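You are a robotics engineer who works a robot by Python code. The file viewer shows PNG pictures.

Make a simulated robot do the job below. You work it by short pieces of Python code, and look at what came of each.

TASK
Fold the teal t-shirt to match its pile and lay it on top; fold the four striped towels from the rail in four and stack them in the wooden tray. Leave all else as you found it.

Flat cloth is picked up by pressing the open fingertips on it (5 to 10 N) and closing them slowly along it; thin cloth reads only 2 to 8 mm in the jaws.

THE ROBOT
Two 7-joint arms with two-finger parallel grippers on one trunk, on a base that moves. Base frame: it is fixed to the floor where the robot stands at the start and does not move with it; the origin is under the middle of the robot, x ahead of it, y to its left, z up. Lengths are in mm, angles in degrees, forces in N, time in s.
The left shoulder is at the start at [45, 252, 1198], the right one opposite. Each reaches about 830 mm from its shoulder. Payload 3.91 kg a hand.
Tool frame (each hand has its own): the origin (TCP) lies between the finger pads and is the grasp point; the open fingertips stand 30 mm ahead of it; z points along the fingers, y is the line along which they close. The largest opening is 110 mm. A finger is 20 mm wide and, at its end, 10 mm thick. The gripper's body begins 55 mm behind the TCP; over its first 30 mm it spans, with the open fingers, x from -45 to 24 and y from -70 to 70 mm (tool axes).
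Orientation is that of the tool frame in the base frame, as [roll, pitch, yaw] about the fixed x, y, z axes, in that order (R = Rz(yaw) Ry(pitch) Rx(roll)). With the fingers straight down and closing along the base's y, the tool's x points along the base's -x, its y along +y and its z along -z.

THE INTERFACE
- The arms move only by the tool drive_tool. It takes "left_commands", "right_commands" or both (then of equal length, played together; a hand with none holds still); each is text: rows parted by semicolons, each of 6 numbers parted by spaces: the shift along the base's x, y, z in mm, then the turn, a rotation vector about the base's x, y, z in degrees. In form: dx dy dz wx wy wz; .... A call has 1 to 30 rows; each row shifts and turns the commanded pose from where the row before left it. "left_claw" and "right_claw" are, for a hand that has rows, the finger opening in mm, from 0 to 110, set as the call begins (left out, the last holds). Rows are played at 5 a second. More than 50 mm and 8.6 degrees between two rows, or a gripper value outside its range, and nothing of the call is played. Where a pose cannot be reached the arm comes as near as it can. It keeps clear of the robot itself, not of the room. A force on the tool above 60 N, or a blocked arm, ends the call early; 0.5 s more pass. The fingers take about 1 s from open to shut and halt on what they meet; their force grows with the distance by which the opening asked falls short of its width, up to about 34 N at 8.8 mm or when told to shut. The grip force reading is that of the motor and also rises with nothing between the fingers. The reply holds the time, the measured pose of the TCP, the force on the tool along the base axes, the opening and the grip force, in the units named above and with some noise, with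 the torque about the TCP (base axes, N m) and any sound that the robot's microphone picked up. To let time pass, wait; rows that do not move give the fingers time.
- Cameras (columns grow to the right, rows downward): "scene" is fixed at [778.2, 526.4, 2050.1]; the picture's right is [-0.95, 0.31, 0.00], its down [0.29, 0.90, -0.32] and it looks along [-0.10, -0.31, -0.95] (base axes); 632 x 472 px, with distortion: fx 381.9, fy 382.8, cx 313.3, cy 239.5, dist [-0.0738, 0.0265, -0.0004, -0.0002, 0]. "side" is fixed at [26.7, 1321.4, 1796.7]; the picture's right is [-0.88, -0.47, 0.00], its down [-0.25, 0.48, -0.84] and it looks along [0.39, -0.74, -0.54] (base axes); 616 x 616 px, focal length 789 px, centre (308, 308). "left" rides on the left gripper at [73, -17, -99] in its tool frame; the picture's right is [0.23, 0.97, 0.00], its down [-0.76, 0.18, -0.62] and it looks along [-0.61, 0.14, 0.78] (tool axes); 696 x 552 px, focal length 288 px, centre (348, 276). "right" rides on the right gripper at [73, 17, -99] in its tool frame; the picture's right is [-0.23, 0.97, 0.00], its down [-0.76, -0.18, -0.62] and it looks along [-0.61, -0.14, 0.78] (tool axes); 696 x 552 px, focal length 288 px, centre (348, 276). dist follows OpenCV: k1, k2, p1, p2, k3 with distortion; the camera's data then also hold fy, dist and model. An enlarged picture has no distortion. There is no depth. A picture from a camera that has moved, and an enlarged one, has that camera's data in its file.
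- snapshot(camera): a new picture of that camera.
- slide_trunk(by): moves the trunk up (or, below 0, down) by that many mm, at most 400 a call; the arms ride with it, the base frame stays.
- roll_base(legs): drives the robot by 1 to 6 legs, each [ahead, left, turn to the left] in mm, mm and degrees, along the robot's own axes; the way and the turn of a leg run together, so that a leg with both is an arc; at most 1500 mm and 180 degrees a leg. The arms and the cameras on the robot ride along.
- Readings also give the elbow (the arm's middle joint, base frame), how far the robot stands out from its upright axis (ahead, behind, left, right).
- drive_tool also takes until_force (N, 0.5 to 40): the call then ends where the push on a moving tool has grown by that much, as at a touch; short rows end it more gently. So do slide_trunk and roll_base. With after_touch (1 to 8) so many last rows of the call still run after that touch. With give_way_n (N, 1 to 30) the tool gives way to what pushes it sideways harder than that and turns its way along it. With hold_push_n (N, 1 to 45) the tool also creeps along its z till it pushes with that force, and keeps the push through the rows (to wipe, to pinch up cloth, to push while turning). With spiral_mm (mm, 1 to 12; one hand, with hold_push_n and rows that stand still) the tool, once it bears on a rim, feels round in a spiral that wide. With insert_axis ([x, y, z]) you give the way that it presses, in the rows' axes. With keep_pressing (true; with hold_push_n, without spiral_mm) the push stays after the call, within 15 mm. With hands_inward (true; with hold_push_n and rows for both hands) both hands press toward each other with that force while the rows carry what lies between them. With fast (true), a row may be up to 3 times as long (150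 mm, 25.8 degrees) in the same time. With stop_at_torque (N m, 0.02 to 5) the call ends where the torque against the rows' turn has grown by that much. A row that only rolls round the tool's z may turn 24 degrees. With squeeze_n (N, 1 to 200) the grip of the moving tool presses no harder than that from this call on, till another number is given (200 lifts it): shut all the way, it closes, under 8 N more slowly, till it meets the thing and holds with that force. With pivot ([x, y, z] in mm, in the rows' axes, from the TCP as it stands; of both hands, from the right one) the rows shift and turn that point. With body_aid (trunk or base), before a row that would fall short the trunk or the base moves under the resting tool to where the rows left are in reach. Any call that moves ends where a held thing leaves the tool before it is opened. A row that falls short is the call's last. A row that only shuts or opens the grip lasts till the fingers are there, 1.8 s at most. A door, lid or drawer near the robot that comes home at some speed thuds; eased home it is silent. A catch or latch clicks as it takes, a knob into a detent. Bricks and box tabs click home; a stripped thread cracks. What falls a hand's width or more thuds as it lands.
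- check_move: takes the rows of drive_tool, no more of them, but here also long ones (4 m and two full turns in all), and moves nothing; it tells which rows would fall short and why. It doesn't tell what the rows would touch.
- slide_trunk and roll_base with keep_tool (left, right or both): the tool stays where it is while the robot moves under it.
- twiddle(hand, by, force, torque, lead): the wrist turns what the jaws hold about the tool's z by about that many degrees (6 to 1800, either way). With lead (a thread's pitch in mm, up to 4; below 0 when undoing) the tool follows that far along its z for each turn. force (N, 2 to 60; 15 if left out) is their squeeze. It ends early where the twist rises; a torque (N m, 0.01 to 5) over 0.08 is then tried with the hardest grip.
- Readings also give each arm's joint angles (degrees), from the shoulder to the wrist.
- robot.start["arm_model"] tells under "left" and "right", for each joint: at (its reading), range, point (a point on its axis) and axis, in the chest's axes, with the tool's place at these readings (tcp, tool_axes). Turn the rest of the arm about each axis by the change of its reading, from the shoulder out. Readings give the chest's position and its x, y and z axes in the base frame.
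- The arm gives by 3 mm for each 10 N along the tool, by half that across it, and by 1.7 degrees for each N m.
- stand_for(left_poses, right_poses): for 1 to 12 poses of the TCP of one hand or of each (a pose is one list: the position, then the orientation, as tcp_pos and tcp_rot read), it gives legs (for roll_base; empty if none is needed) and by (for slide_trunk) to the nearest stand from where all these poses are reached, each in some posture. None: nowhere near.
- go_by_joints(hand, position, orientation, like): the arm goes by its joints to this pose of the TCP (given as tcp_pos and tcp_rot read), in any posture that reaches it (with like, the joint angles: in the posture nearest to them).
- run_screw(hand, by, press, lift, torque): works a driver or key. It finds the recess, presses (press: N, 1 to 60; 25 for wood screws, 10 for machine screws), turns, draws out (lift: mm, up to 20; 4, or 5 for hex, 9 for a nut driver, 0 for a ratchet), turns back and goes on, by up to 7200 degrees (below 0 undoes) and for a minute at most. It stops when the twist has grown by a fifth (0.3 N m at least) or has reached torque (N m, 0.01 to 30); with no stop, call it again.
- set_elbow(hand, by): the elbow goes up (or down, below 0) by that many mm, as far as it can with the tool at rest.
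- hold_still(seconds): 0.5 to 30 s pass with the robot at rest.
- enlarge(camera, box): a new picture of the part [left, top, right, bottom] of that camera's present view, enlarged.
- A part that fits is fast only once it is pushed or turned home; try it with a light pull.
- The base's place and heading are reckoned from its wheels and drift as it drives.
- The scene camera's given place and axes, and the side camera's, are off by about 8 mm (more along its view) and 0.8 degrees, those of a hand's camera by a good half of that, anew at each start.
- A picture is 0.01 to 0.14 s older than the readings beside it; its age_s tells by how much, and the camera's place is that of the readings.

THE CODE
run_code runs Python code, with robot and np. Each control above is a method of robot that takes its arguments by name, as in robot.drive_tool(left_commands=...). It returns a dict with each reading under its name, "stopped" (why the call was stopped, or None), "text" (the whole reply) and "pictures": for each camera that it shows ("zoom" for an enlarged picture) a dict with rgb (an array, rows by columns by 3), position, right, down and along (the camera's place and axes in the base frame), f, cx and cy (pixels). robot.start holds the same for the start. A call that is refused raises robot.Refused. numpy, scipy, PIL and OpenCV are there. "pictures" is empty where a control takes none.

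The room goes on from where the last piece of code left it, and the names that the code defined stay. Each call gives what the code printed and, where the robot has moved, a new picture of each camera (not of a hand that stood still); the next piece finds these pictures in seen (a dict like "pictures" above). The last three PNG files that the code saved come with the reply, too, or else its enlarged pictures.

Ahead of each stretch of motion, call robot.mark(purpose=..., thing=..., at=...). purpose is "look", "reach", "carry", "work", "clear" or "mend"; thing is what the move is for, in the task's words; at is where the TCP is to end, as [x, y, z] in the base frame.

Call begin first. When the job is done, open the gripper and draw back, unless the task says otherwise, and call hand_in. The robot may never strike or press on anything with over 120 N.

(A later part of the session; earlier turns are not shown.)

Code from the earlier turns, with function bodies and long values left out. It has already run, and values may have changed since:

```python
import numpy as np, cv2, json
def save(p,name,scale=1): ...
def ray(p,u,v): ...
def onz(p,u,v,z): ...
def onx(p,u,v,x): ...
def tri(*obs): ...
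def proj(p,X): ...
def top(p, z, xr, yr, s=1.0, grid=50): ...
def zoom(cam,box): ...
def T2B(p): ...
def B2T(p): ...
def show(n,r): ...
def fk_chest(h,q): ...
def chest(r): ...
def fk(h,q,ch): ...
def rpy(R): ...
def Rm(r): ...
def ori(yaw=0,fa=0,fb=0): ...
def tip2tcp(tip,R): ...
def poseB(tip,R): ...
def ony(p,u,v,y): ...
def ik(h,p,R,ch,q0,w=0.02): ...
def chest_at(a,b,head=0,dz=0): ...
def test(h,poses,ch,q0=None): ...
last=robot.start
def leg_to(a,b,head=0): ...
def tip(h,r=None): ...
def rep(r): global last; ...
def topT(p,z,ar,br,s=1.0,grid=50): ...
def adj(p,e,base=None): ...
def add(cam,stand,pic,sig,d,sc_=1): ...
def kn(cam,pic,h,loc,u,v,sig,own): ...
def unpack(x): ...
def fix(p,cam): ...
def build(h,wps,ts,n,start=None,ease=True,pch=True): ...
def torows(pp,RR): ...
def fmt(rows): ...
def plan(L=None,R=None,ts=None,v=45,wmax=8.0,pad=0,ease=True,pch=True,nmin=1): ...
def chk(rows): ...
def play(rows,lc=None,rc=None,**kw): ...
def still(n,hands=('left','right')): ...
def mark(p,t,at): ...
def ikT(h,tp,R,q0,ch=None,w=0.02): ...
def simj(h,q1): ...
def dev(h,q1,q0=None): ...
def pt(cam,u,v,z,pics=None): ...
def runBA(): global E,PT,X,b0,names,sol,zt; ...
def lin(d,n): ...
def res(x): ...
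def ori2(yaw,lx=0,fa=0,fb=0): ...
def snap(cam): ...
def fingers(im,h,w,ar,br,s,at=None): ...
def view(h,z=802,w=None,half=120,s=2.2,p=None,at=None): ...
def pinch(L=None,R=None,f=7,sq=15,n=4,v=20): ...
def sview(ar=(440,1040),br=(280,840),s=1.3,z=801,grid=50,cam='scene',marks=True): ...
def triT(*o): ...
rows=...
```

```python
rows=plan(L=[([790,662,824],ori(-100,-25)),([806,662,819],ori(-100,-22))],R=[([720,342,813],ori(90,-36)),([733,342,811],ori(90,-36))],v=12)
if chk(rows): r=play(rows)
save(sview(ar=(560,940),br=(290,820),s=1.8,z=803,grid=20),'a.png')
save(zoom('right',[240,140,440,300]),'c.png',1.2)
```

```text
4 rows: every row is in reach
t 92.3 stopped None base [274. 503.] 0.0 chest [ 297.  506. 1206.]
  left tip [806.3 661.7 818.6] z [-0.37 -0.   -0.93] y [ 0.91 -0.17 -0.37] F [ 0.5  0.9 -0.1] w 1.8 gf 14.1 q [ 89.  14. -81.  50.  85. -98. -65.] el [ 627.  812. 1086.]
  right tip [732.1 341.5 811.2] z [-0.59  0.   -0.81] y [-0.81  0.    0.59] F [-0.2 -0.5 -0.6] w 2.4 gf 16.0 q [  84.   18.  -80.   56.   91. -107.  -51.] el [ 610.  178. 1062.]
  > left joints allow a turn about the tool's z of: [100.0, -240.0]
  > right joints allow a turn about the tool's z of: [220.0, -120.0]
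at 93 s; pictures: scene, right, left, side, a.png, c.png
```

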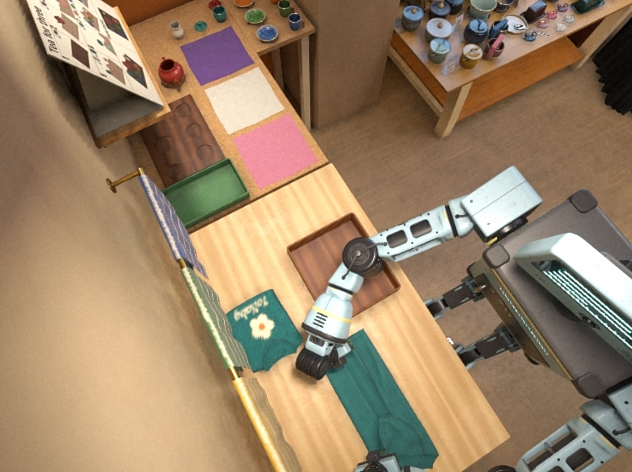

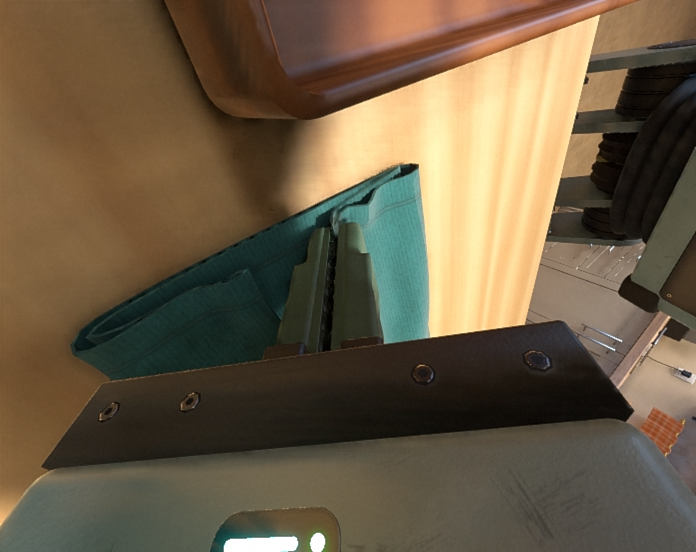

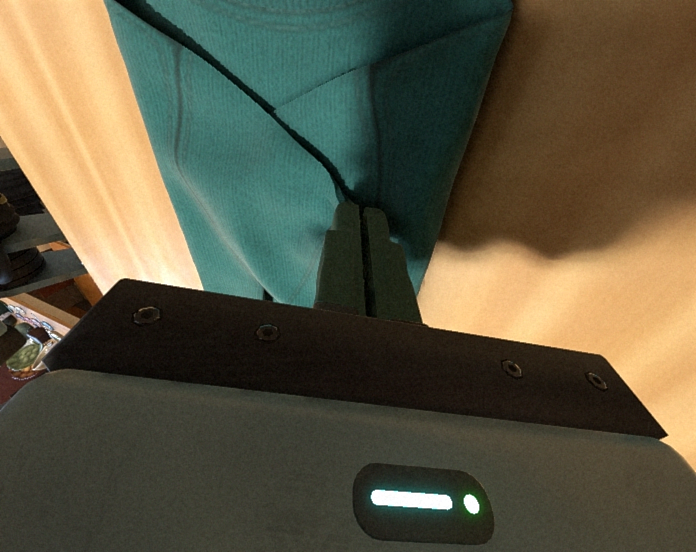

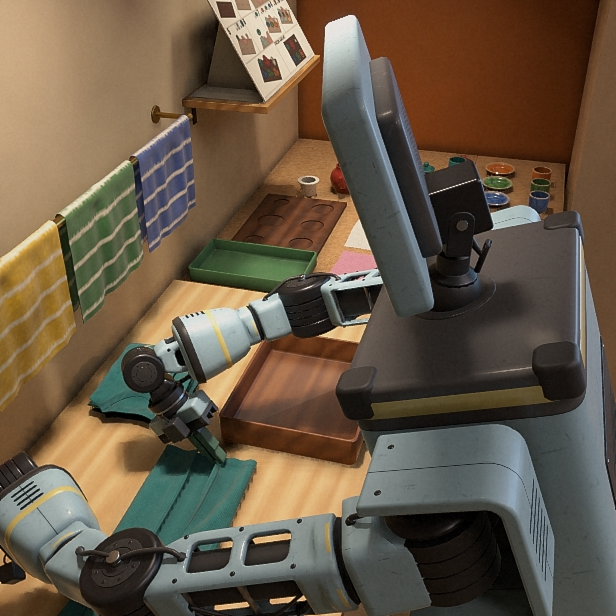

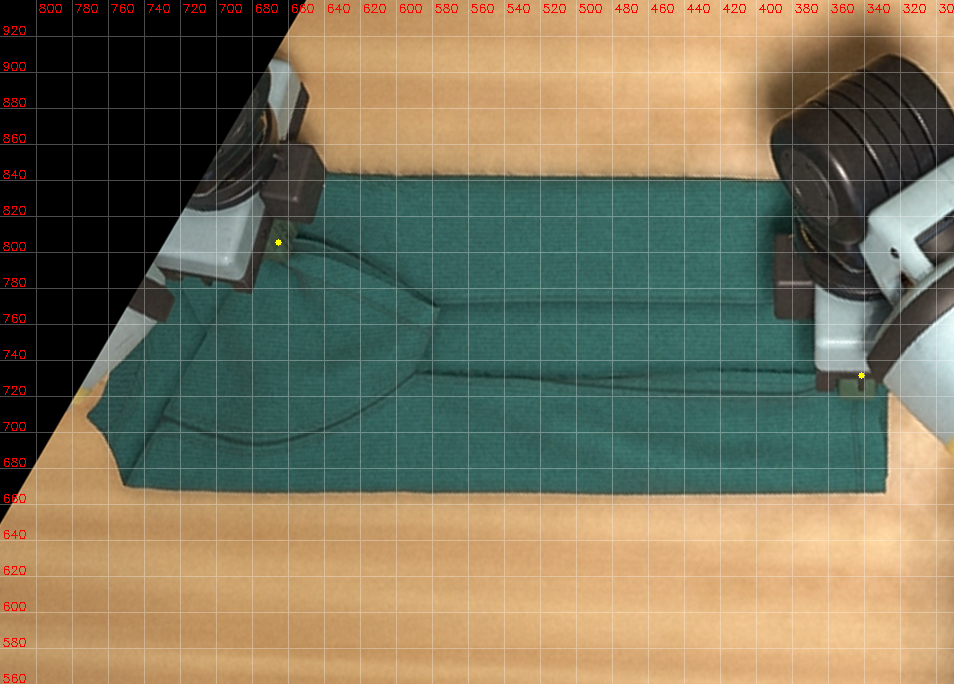

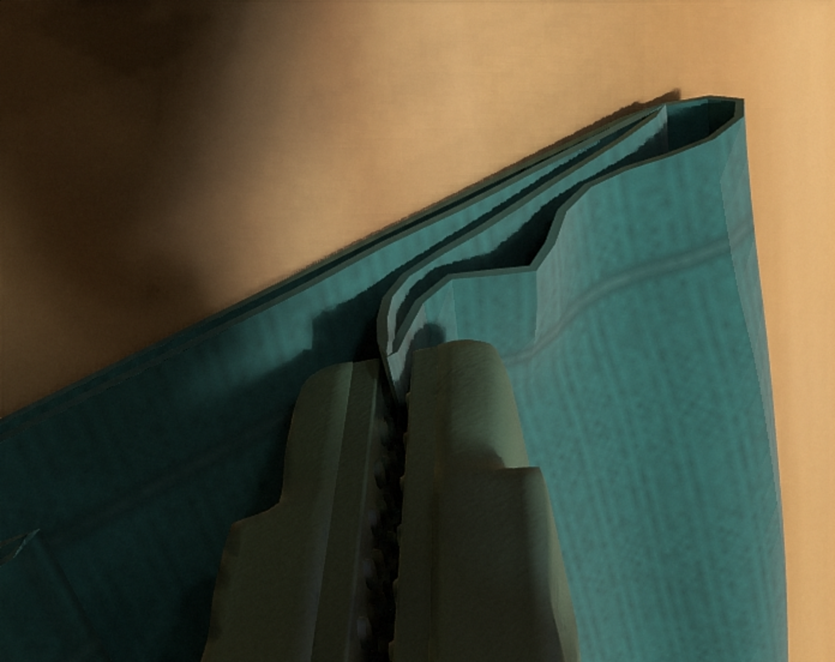

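```python
mark('clear','teal t-shirt',[820,662,900])
def release(hands,w=14,up=3):
    rows={h:np.vstack([lin([0,0,up],1),np.zeros((2,6))]) for h in hands}
    return play(rows,w if 'left' in hands else None,w if 'right' in hands else None)
release(('left','right'),14,4)
rows=plan(L=[([814,660,850],ori(-104,-14)),([826,620,900],ori(-125,0))],R=[([741,342,838],ori(85,-26)),([720,345,890],ori(55,-5))],v=40)
if chk(rows): r=play(rows,24,24)
save(sview(ar=(560,940),br=(290,820),s=1.8,z=803,grid=20),'a.png')
def testT(h,wps,ch,q0):
    q=np.array(q0,float)
    for tp,R in wps:
        q,e=ikT(h,tp,R,q,ch);pts=fk(h,q,ch)[2]
        print(' ',h,np.round(tp),'err %.1f'%e,q.round(0),'elbow',B2T(pts[3]).round(0),'d %.0f'%np.linalg.norm(pts[5]-pts[1]))
    return q
ch1=chest_at(335,440);ch2=chest_at(335,700)
q=testT('left',[([824,340,803],ori(-180,-4)),([824,545,1000],ori(-180,-4,-15))],ch1,[85,10,-75,60,60,-90,-100])
q=testT('left',[([824,545,1000],ori(-180,-4,-15)),([828,745,825],ori(-180,-4,-32))],ch2,q)
q=testT('right',[([682,340,803],ori(0,4)),([682,545,1000],ori(0,4,-15))],ch1,last['right_joint angles'])
q=testT('right',[([682,545,1000],ori(0,4,-15)),([686,745,825],ori(0,4,-32))],ch2,q)
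```

```text
t 93.2 stopped None base [274. 503.] 0.0 chest [ 297.  506. 1206.]
  left tip [806.3 661.4 822.7] z [-0.37 -0.   -0.93] y [ 0.91 -0.17 -0.37] F [ 0.7  1.  -0.2] w 13.9 gf 0.1 q [ 89.  15. -81.  50.  85. -98. -64.] el [ 627.  814. 1088.]
  right tip [733.  340.7 815.2] z [-0.59  0.   -0.81] y [-0.81  0.    0.59] F [ 0.  -0.4 -0.7] w 14.3 gf 0.0 q [  84.   18.  -79.   57.   91. -107.  -50.] el [ 611.  177. 1063.]
  > left joints allow a turn about the tool's z of: [100.0, -240.0]
  > right joints allow a turn about the tool's z of: [220.0, -120.0]
8 rows: every row is in reach
t 95.3 stopped None base [274. 503.] 0.0 chest [ 297.  506. 1206.]
  left tip [826.2 620.2 900. ] z [ 0.  0. -1.] y [ 0.82 -0.57 -0.  ] F [0.4 0.3 0.2] w 23.8 gf 0.0 q [ 96.  22. -82.  78.  77. -90. -69.] el [ 627.  856. 1126.]
  right tip [719.9 345.8 889.6] z [-0.08 -0.   -1.  ] y [-0.82  0.57  0.07] F [-0.5  0.2  0. ] w 24.4 gf 0.1 q [ 87.  36. -76. 104.  77. -96.  10.] el [ 581.   81. 1095.]
  > left joints allow a turn about the tool's z of: [100.0, -250.0]
  > right joints allow a turn about the tool's z of: [170.0, -180.0]
  left [824 340 803] err 0.0 [  83.  -12.  -79.   50.   63.  -88. -119.] elbow [ 668.  594. 1060.] d 605
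  left [ 824  545 1000] err 0.0 [  88.   29.  -57.   97.   84. -102. -118.] elbow [ 667.  832. 1100.] d 468
  left [ 824  545 1000] err 0.0 [  97.  -10.  -66.   63.   75.  -94. -112.] elbow [ 696.  865. 1136.] d 578
  left [828 745 825] err 0.0 [  68.   26.  -60.   87.   77.  -74. -134.] elbow [ 621. 1076. 1003.] d 507
  right [682 340 803] err 0.0 [ 64.  31. -74. 121.  47. -99.  80.] elbow [594.  42. 987.] d 369
  right [ 682  545 1000] err 0.0 [ 103.  -14.  -82.   88.   82. -115.  100.] elbow [ 693.  298. 1165.] d 504
  right [ 682  545 1000] err 0.0 [ 102.   32.  -79.  130.   87. -115.   97.] elbow [ 676.  298. 1161.] d 326
  right [686 745 825] err 0.0 [  88.  -15. -102.   77.   70. -112.   95.] elbow [ 670.  560. 1078.] d 540
at 95 s; pictures: scene, right, left, side, a.png
```

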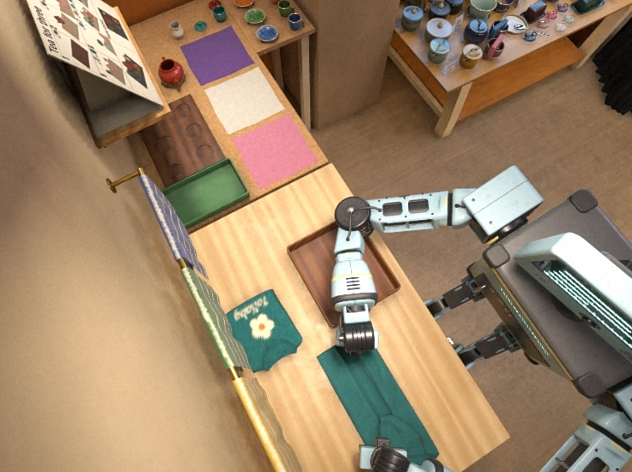

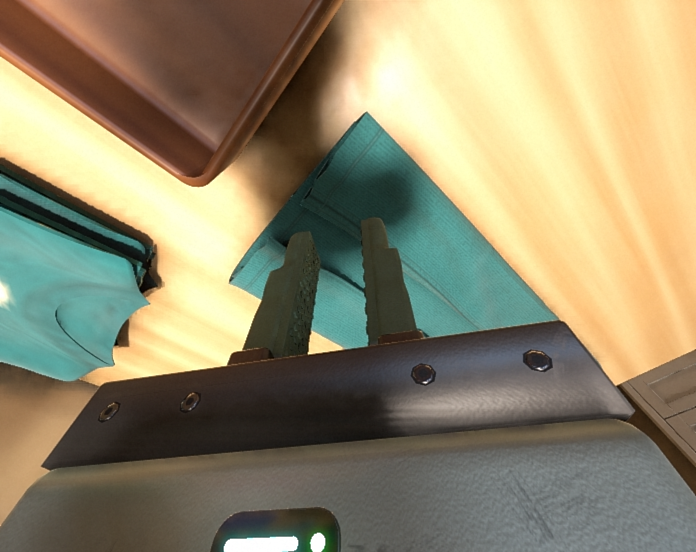

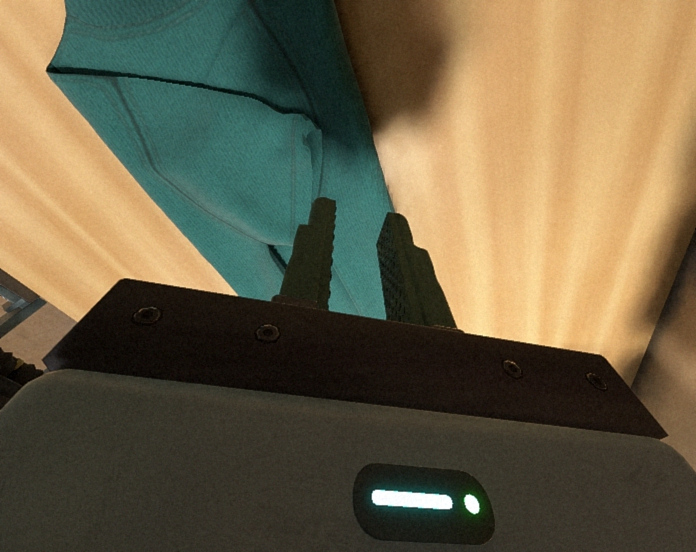

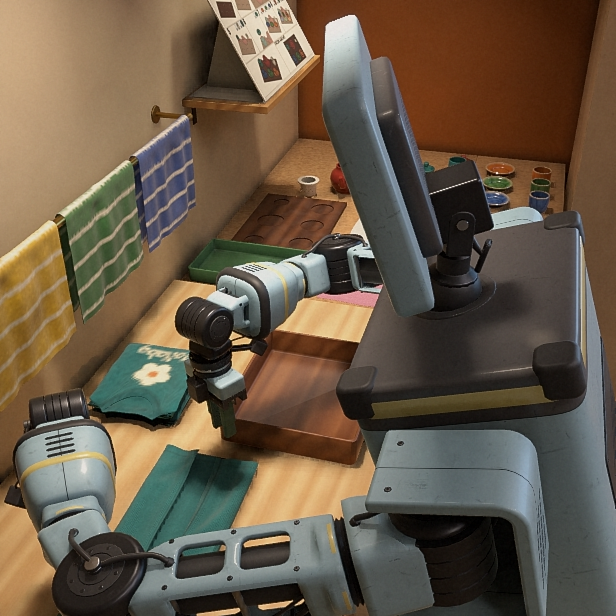

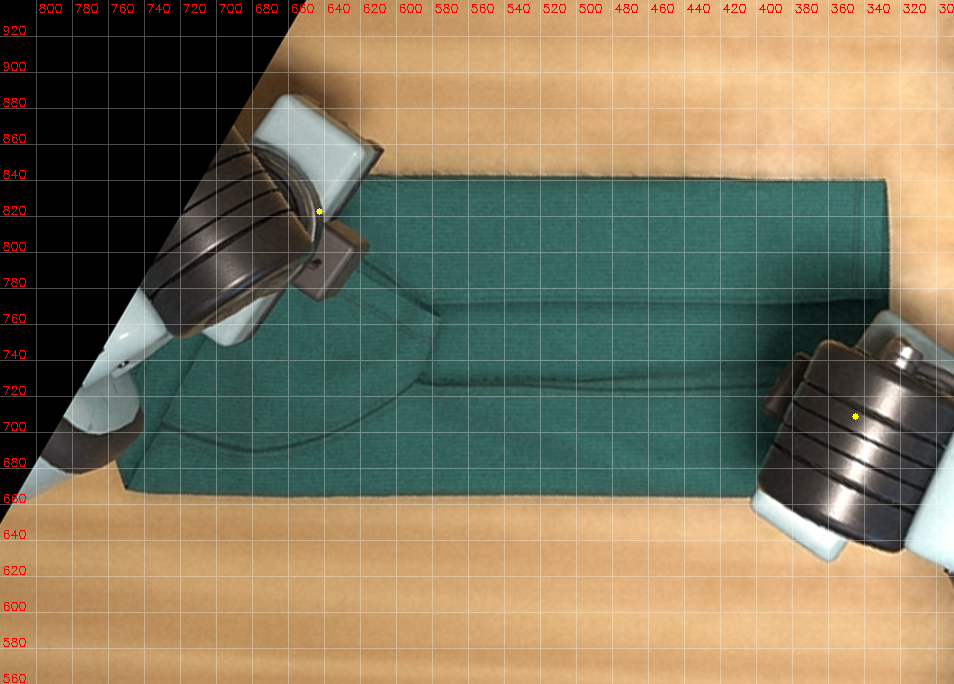

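```python
print(pt('right',367,112,806),pt('right',230,282,806))
mark('reach','teal t-shirt',[824,340,833])
r=rep(robot.roll_base(legs=[leg_to(335,440)]))
rows=plan(L=[([850,440,880],ori(-160,-2)),([824,342,825],ori(-180,-4))],R=[([705,325,885],ori(20,3)),([684,342,825],ori(0,6))],v=40)
chk(rows)
```

```text
[668.9 327.4 806. ] [844.6 328.4 806. ]
t 96.9 stopped None base [329. 447.] -0.2 chest [ 357.  442. 1206.]
  left tip [886.4 555.1 900.2] z [-0.  0. -1.] y [ 0.82 -0.57 -0.  ] F [0.2 0.5 0.1] w 23.8 gf 0.1 q [ 96.  22. -82.  78.  77. -90. -69.] el [ 689.  791. 1126.]
  right tip [779.3 280.5 890.2] z [-0.09 -0.   -1.  ] y [-0.82  0.57  0.07] F [-0.1  0.   0.1] w 24.4 gf 0.0 q [ 87.  36. -76. 104.  77. -97.  10.] el [ 640.   17. 1095.]
9 rows: every row is in reach
at 97 s; pictures: scene, right, left, side
```

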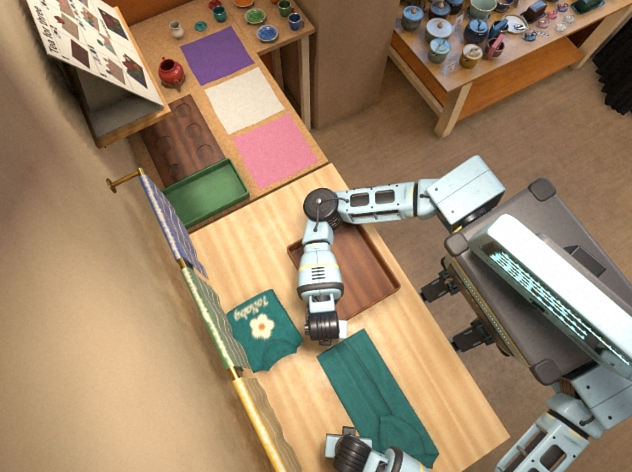

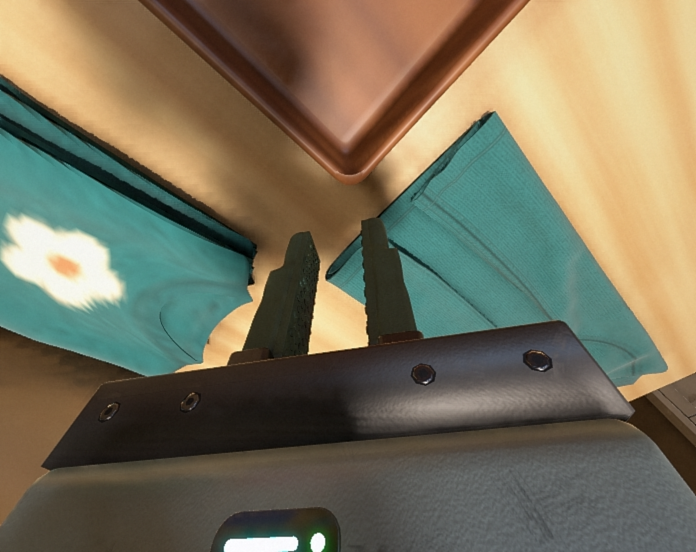

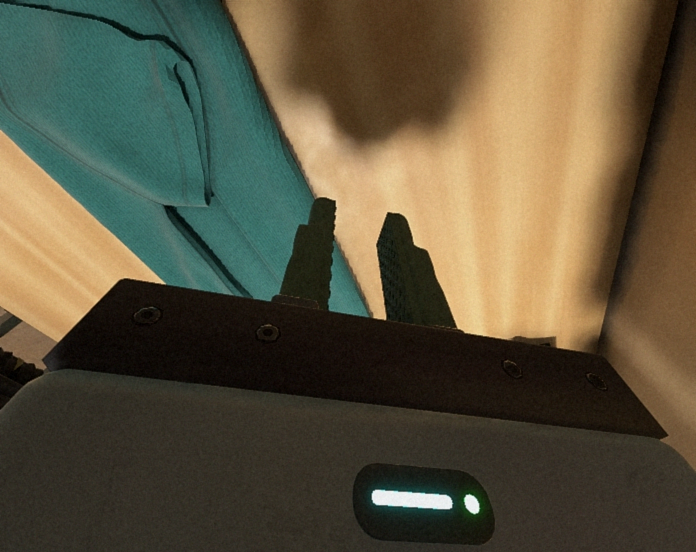

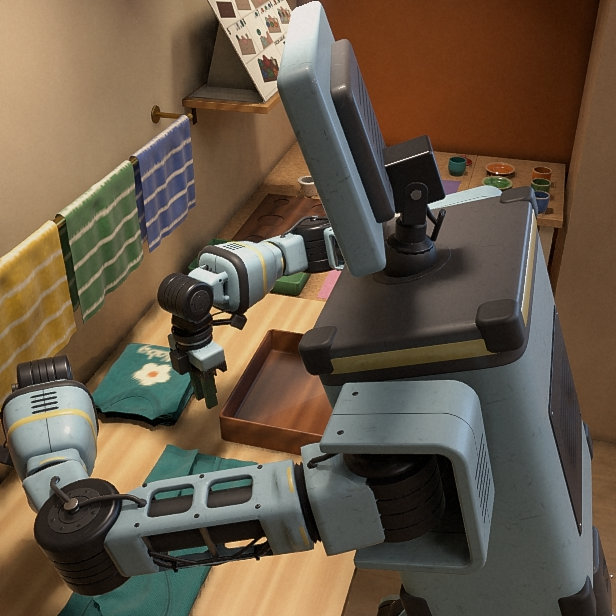

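```python
r=play(rows,30,30)
save(np.hstack([view('left',z=804,half=80,s=3.3),view('right',z=804,half=80,s=3.3)]),'a.png')
```

```text
t 99.1 stopped None base [329. 447.] -0.2 chest [ 357.  443. 1205.]
  left tip [824.  341.8 825.2] z [-0.07 -0.   -1.  ] y [ 0. -1.  0.] F [0.4 0.5 0.1] w 29.7 gf 0.1 q [  91.  -11.  -89.   52.   76.  -84. -116.] el [ 682.  602. 1095.]
  right tip [683.5 342.7 825.1] z [ 0.11 -0.   -0.99] y [-0.  1. -0.] F [-0.1  0.2  0.1] w 30.4 gf 0.0 q [ 72.  32. -80. 123.  51. -97.  85.] el [ 614.   39. 1021.]
  > left joints allow a turn about the tool's z of: [50.0, -300.0]
  > right joints allow a turn about the tool's z of: [100.0, -290.0]
at 99 s; pictures: scene, right, left, side, a.png
```

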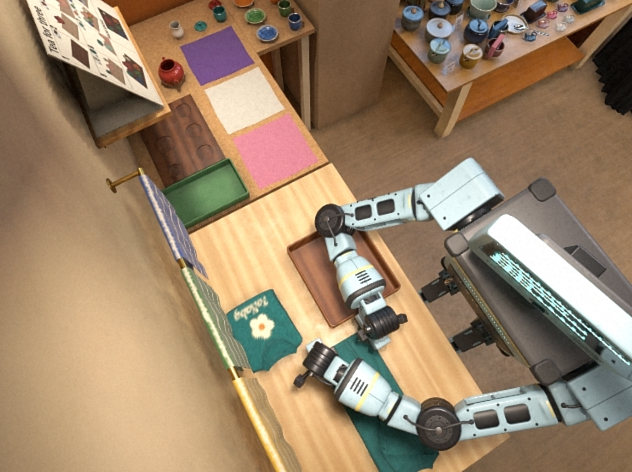

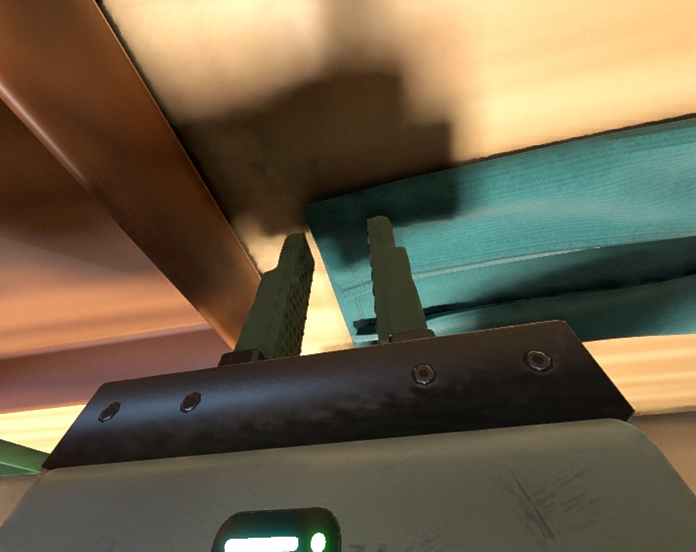

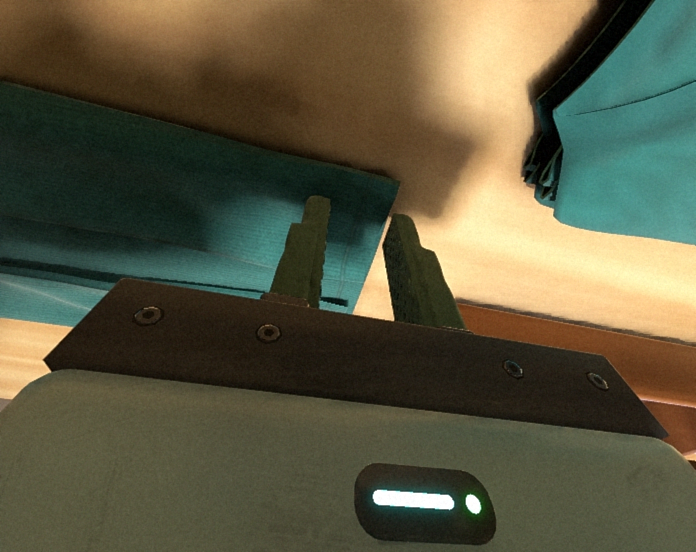

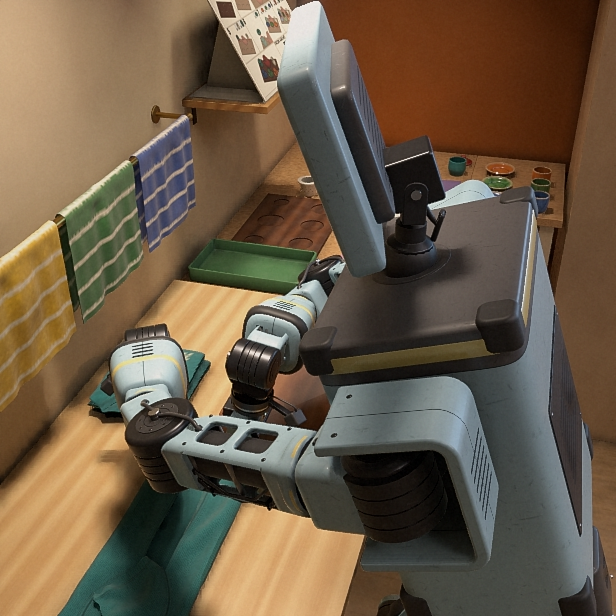

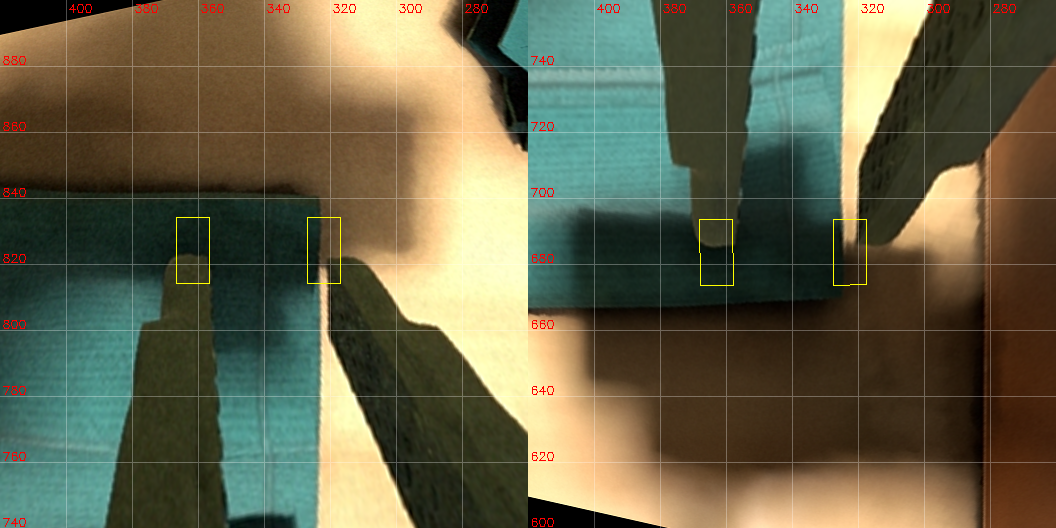

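```python
r=pinch(L=[([821,338,807],ori(-180,-2,4))],R=[([687,339,804],ori(0,2,4))],f=8)
save(np.hstack([zoom('left',[280,140,440,280])['rgb'],zoom('right',[260,150,420,290])['rgb']]),'a.png')
```

```text
t 99.9 stopped None base [329. 447.] -0.2 chest [ 357.  443. 1205.]
  left tip [821.2 338.1 806.8] z [-0.03  0.07 -1.  ] y [-0.   -1.   -0.07] F [0.4 0.2 0.6] w 29.7 gf 0.1 q [  90.  -14.  -92.   48.   73.  -84. -116.] el [ 672.  581. 1090.]
  right tip [687.8 337.8 804.1] z [ 0.03  0.07 -1.  ] y [-0.    1.    0.07] F [-0.2  0.2  0.3] w 30.4 gf 0.0 q [ 70.  35. -78. 119.  55. -90.  79.] el [ 599.   24. 1016.]
  > left joints allow a turn about the tool's z of: [50.0, -290.0]
  > right joints allow a turn about the tool's z of: [120.0, -280.0]
t 100.9 stopped None base [329. 447.] -0.2 chest [ 356.  443. 1206.]
  left tip [820.8 338.3 804.2] z [-0.03  0.07 -1.  ] y [-0.   -1.   -0.07] F [1.8 1.1 8.7] w 29.7 gf 0.0 q [  89.  -14.  -92.   48.   73.  -84. -116.] el [ 672.  583. 1088.]
  right tip [687.9 338.7 799.7] z [ 0.03  0.07 -1.  ] y [-0.    1.    0.07] F [-0.3 -1.9  8.2] w 30.1 gf 0.0 q [ 69.  35. -79. 119.  54. -89.  79.] el [ 599.   24. 1014.]
  > left joints allow a turn about the tool's z of: [50.0, -290.0]
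  > right joints allow a turn about the tool's z of: [120.0, -280.0]
t 103.3 stopped None base [329. 447.] -0.2 chest [ 356.  443. 1205.]
  left tip [820.4 337.7 803.4] z [-0.03  0.07 -1.  ] y [-0.   -1.   -0.07] F [ 0.9 -0.9  9.1] w 2.4 gf 13.8 q [  89.  -14.  -92.   47.   73.  -84. -116.] el [ 671.  581. 1088.]
  right tip [687.9 340.2 800.2] z [ 0.03  0.08 -1.  ] y [0.   1.   0.08] F [-0.1 -0.5  8.9] w 4.4 gf 23.9 q [ 69.  34. -78. 118.  54. -90.  79.] el [ 599.   26. 1014.]
  > left joints allow a turn about the tool's z of: [50.0, -290.0]
  > right joints allow a turn about the tool's z of: [120.0, -280.0]
at 103 s; pictures: scene, right, left, side, a.png
```

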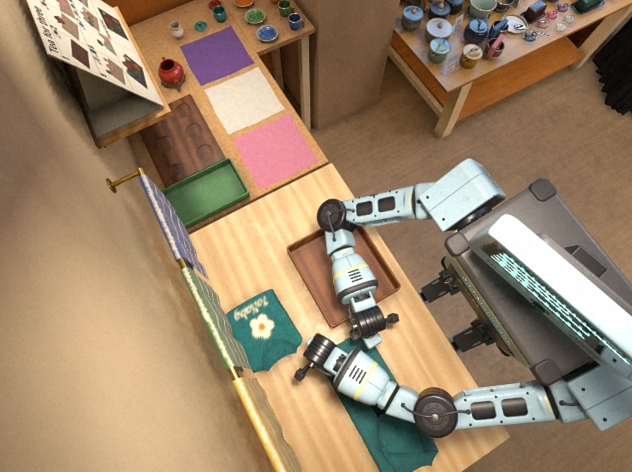

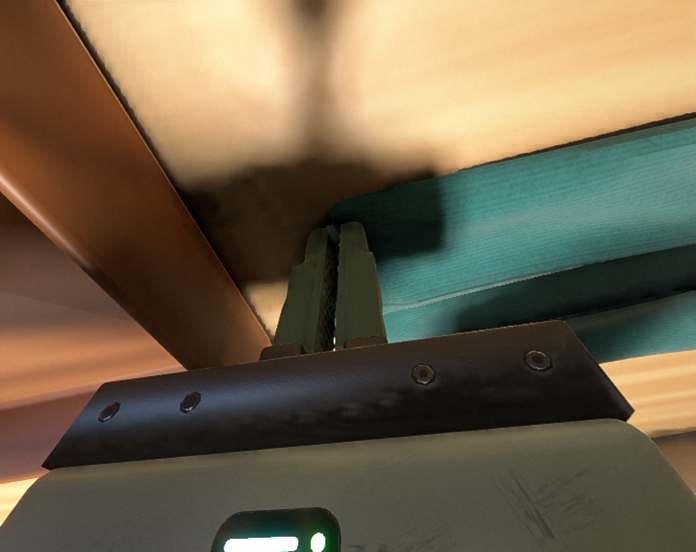

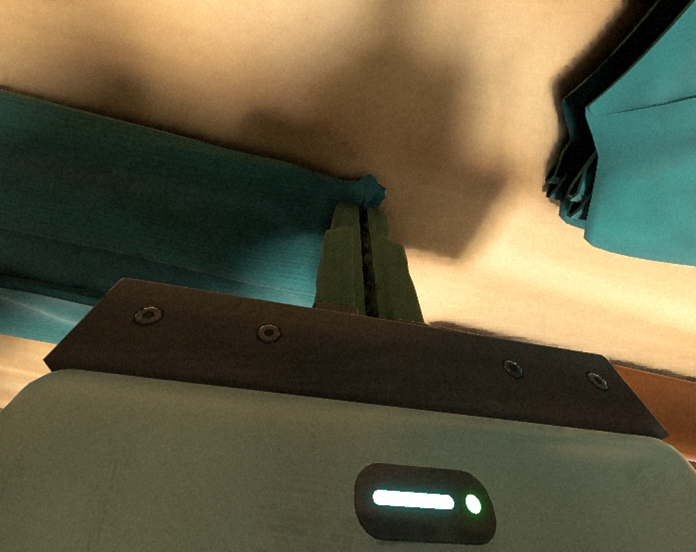

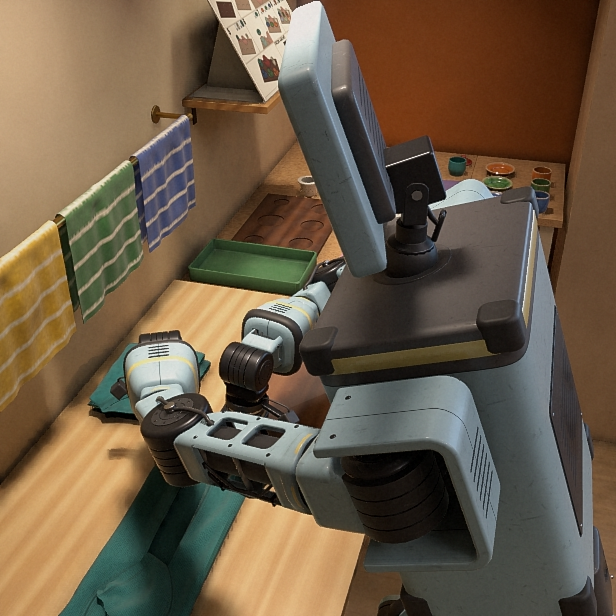

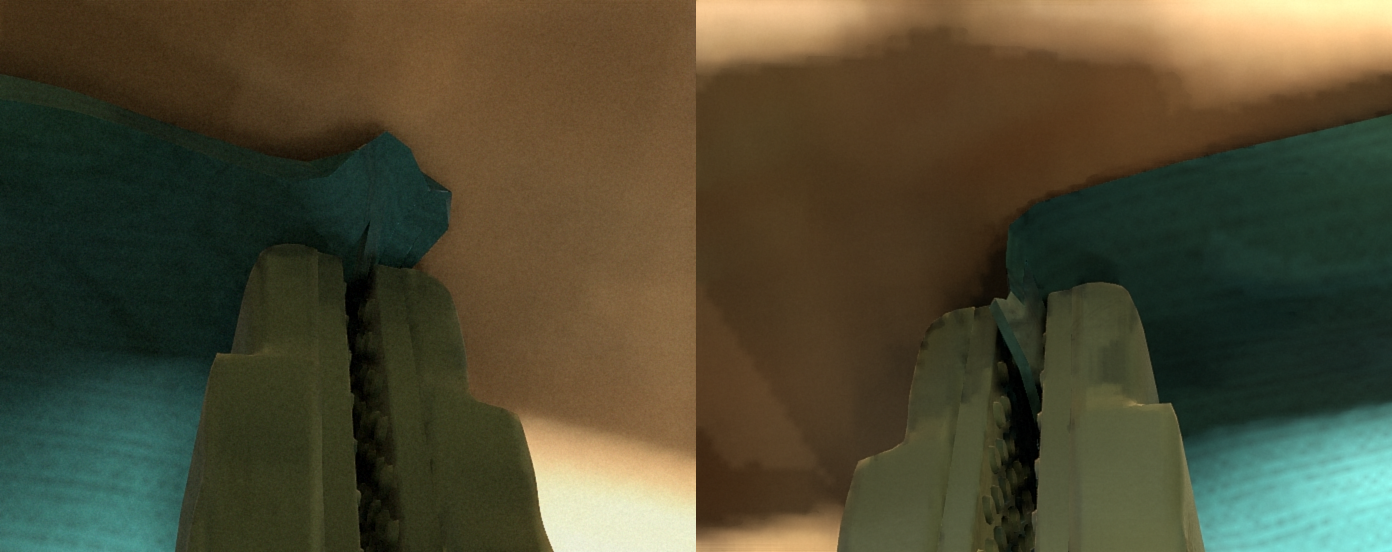

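```python
mark('work','teal t-shirt',[824,760,850])
rows=plan(L=[([821,360,832],ori(-180,-2,2)),([821,410,880],ori(-180,-2,0))],R=[([688,361,830],ori(0,4,2)),([688,411,878],ori(0,8,0))],v=25)
if chk(rows): r=play(rows)
save(sview(ar=(560,940),br=(290,820),s=1.8,z=803,grid=20),'a.png')
```

```text
6 rows: every row is in reach
t 105.0 stopped None base [329. 447.] -0.2 chest [ 357.  443. 1205.]
  left tip [821.1 411.5 876.5] z [-0.03  0.01 -1.  ] y [ 0.   -1.   -0.01] F [ 0.7  0.3 -0.1] w 2.4 gf 13.6 q [  94.    5.  -86.   76.   76.  -90. -109.] el [ 700.  691. 1111.]
  right tip [687.8 409.7 874.1] z [ 0.13 -0.   -0.99] y [-0.    1.   -0.01] F [-0.2  0.  -0.3] w 4.6 gf 14.6 q [  82.   20.  -83.  120.   58. -101.   94.] el [ 662.  105. 1050.]
  > left joints allow a turn about the tool's z of: [60.0, -300.0]
  > right joints allow a turn about the tool's z of: [90.0, -280.0]
at 105 s; pictures: scene, right, left, side, a.png
```

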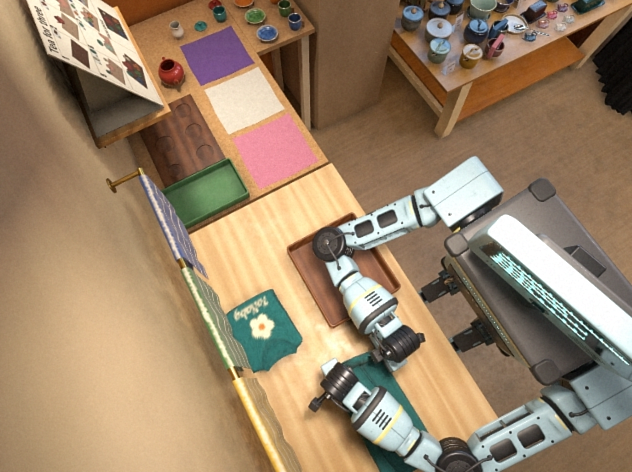

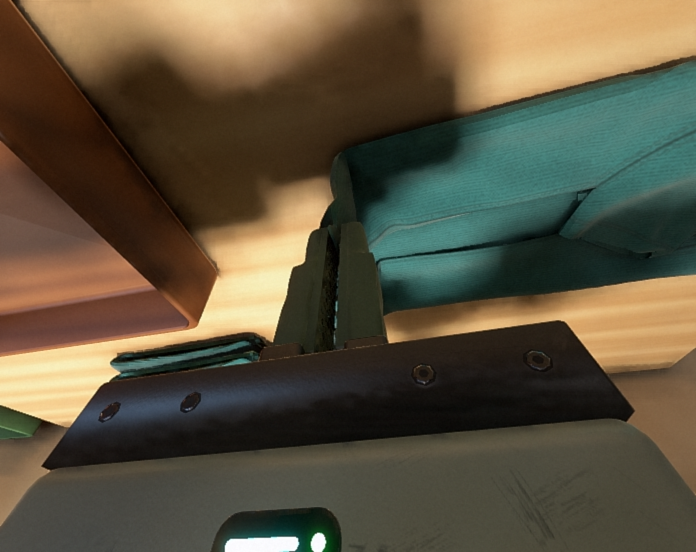

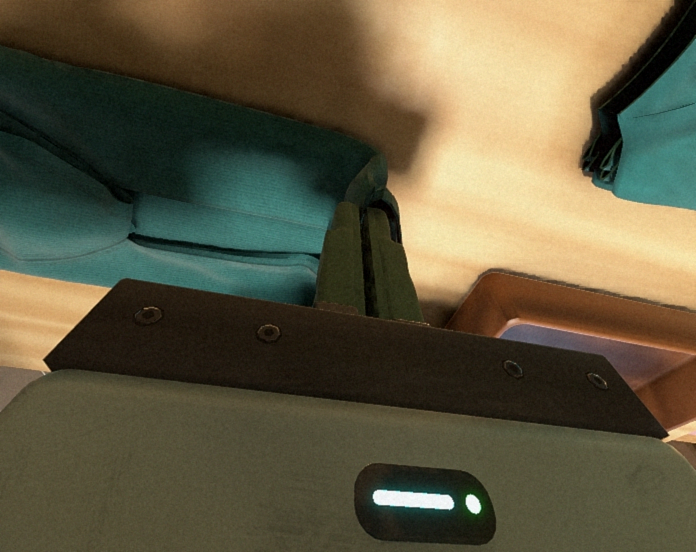

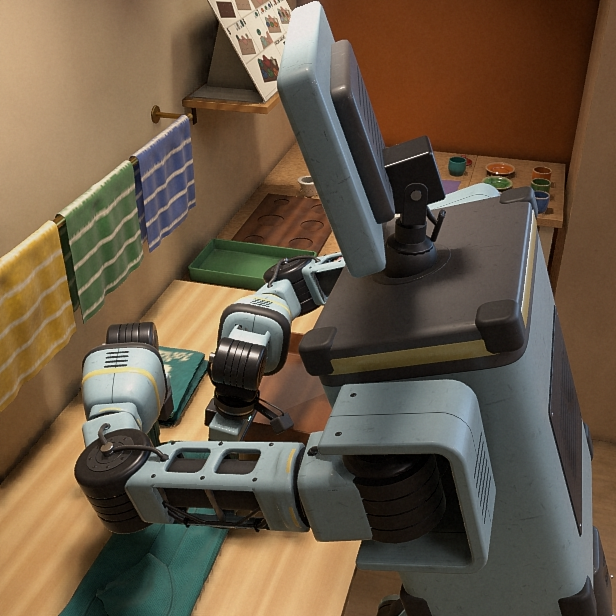

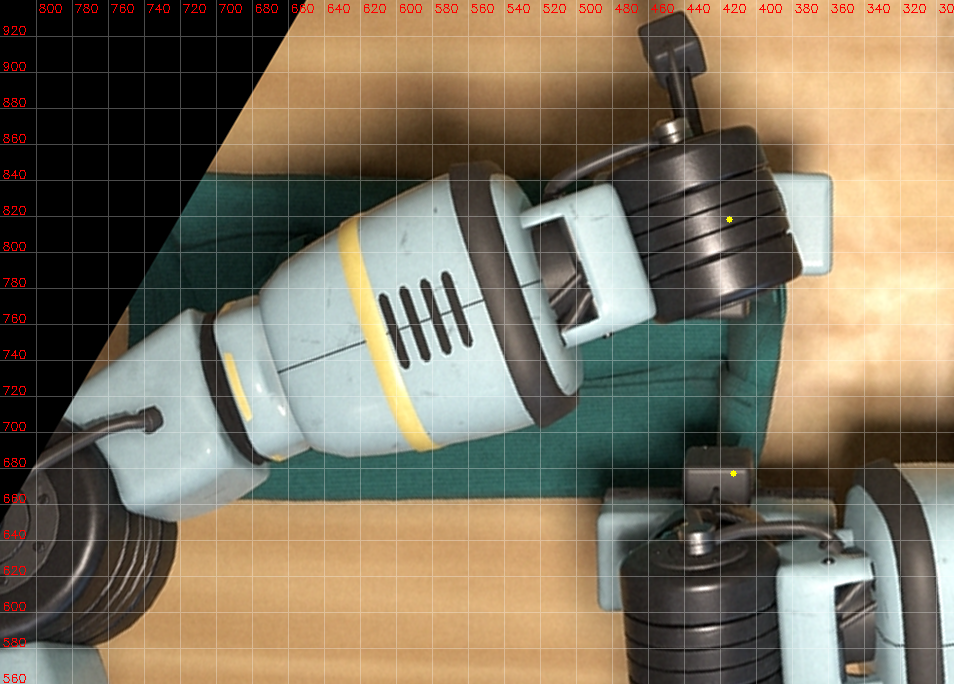

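```python
save(np.hstack([zoom('left',[280,130,460,320])['rgb'],zoom('right',[260,130,420,310])['rgb']]),'a.png')
save(zoom('scene',[310,335,410,410]),'b.png',1.3)
print(pt('left',385,153,805),pt('right',340,152,805))
```

```text
[835.3 395.7 805. ] [670.9 414.2 805. ]
at 105 s; pictures: a.png, b.png
```

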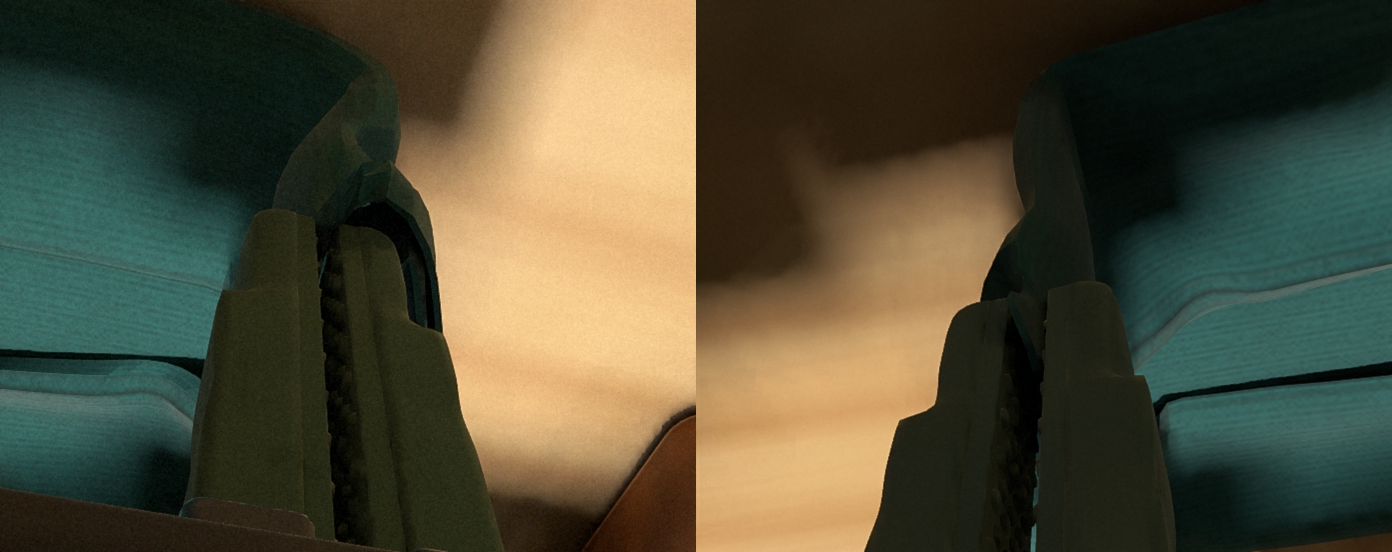

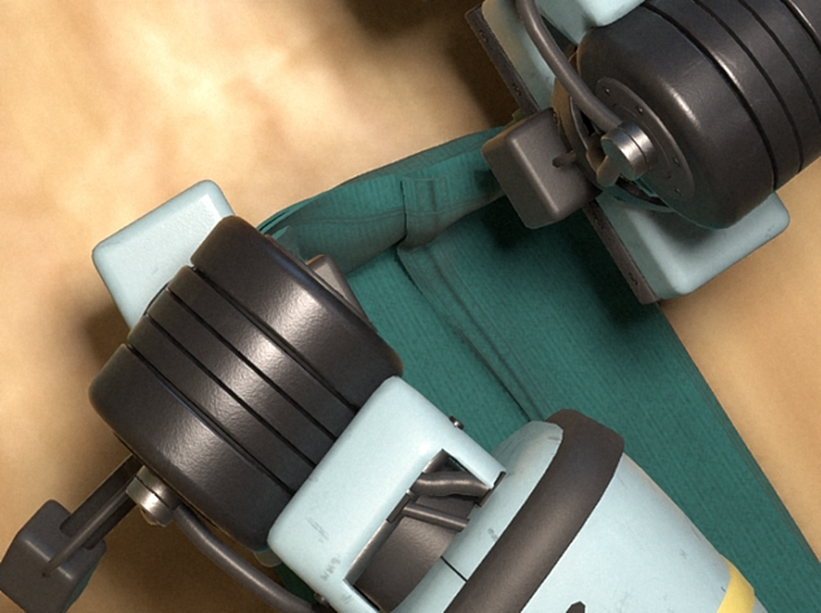

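```python
rows=plan(L=[([821,475,938],ori(-180,-2,0)),([821,535,978],ori(-180,-2,0))],R=[([688,475,935],ori(0,10,0)),([688,535,975],ori(0,12,0))],v=35)
if chk(rows):
    r=play(rows)
    r=rep(robot.roll_base(legs=[leg_to(335,690)],keep_tool='both'))
    rows=plan(L=[([823,625,905],ori(-180,-2,-15)),([824,705,828],ori(-180,-2,-32))],R=[([689,625,902],ori(0,8,-15)),([690,705,825],ori(0,5,-32))],v=30)
    chk(rows)
save(sview(ar=(560,940),br=(290,820),s=1.8,z=803,grid=20),'a.png')
```

```text
6 rows: every row is in reach
t 106.7 stopped None base [329. 447.] -0.2 chest [ 357.  443. 1206.]
  left tip [820.9 535.3 978.5] z [-0.04  0.   -1.  ] y [-0. -1. -0.] F [ 0.5 -0.  -0.1] w 2.4 gf 13.9 q [ 101.   25.  -79.   94.   85.  -99. -111.] el [ 689.  808. 1158.]
  right tip [688.1 534.8 975. ] z [ 0.21 -0.   -0.98] y [ 0.01  1.   -0.  ] F [-0.1 -0.1 -0.2] w 4.8 gf 14.6 q [103.  -3. -86. 105.  73. -99. 106.] el [ 704.  234. 1163.]
  > left joints allow a turn about the tool's z of: [60.0, -280.0]
  > right joints allow a turn about the tool's z of: [70.0, -280.0]
t 111.5 stopped stopped in leg 1: the robot was blocked (the scanner: something stands in the base's way); the commanded pose is now the measured one base [336. 527.] 0.1 chest [ 359.  524. 1206.]
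  left tip [821.1 534.7 978.3] z [-0.04 -0.   -1.  ] y [ 0. -1. -0.] F [0.5 0.2 0.2] w 2.4 gf 13.6 q [ 102.   12.  -80.   85.   84.  -98. -107.] el [ 708.  816. 1162.]
  right tip [688.1 535.  975.3] z [ 0.21 -0.   -0.98] y [ 0.  1. -0.] F [ 0.1  0.1 -0.3] w 4.8 gf 14.6 q [ 102.   11.  -85.  120.   73. -100.  106.] el [ 706.  235. 1158.]
  > stops so far: 1
  > stopped in leg 1: the robot was blocked (the scanner: something stands in the base's way); the commanded pose is now the measured one
10 rows: right hand would fall short: row 6, 7, 8, 9, 10 (row 6: the arm would meet the robot's body; short by 7.0 mm and 1.0 degrees; no clear posture reaches the last pose from here; it does with the base 141.0 mm ahead and 141.0 to the left; with body_aid the robot looks for a place from which the rows are in reach)
at 111 s; pictures: scene, right, left, side, a.png
```

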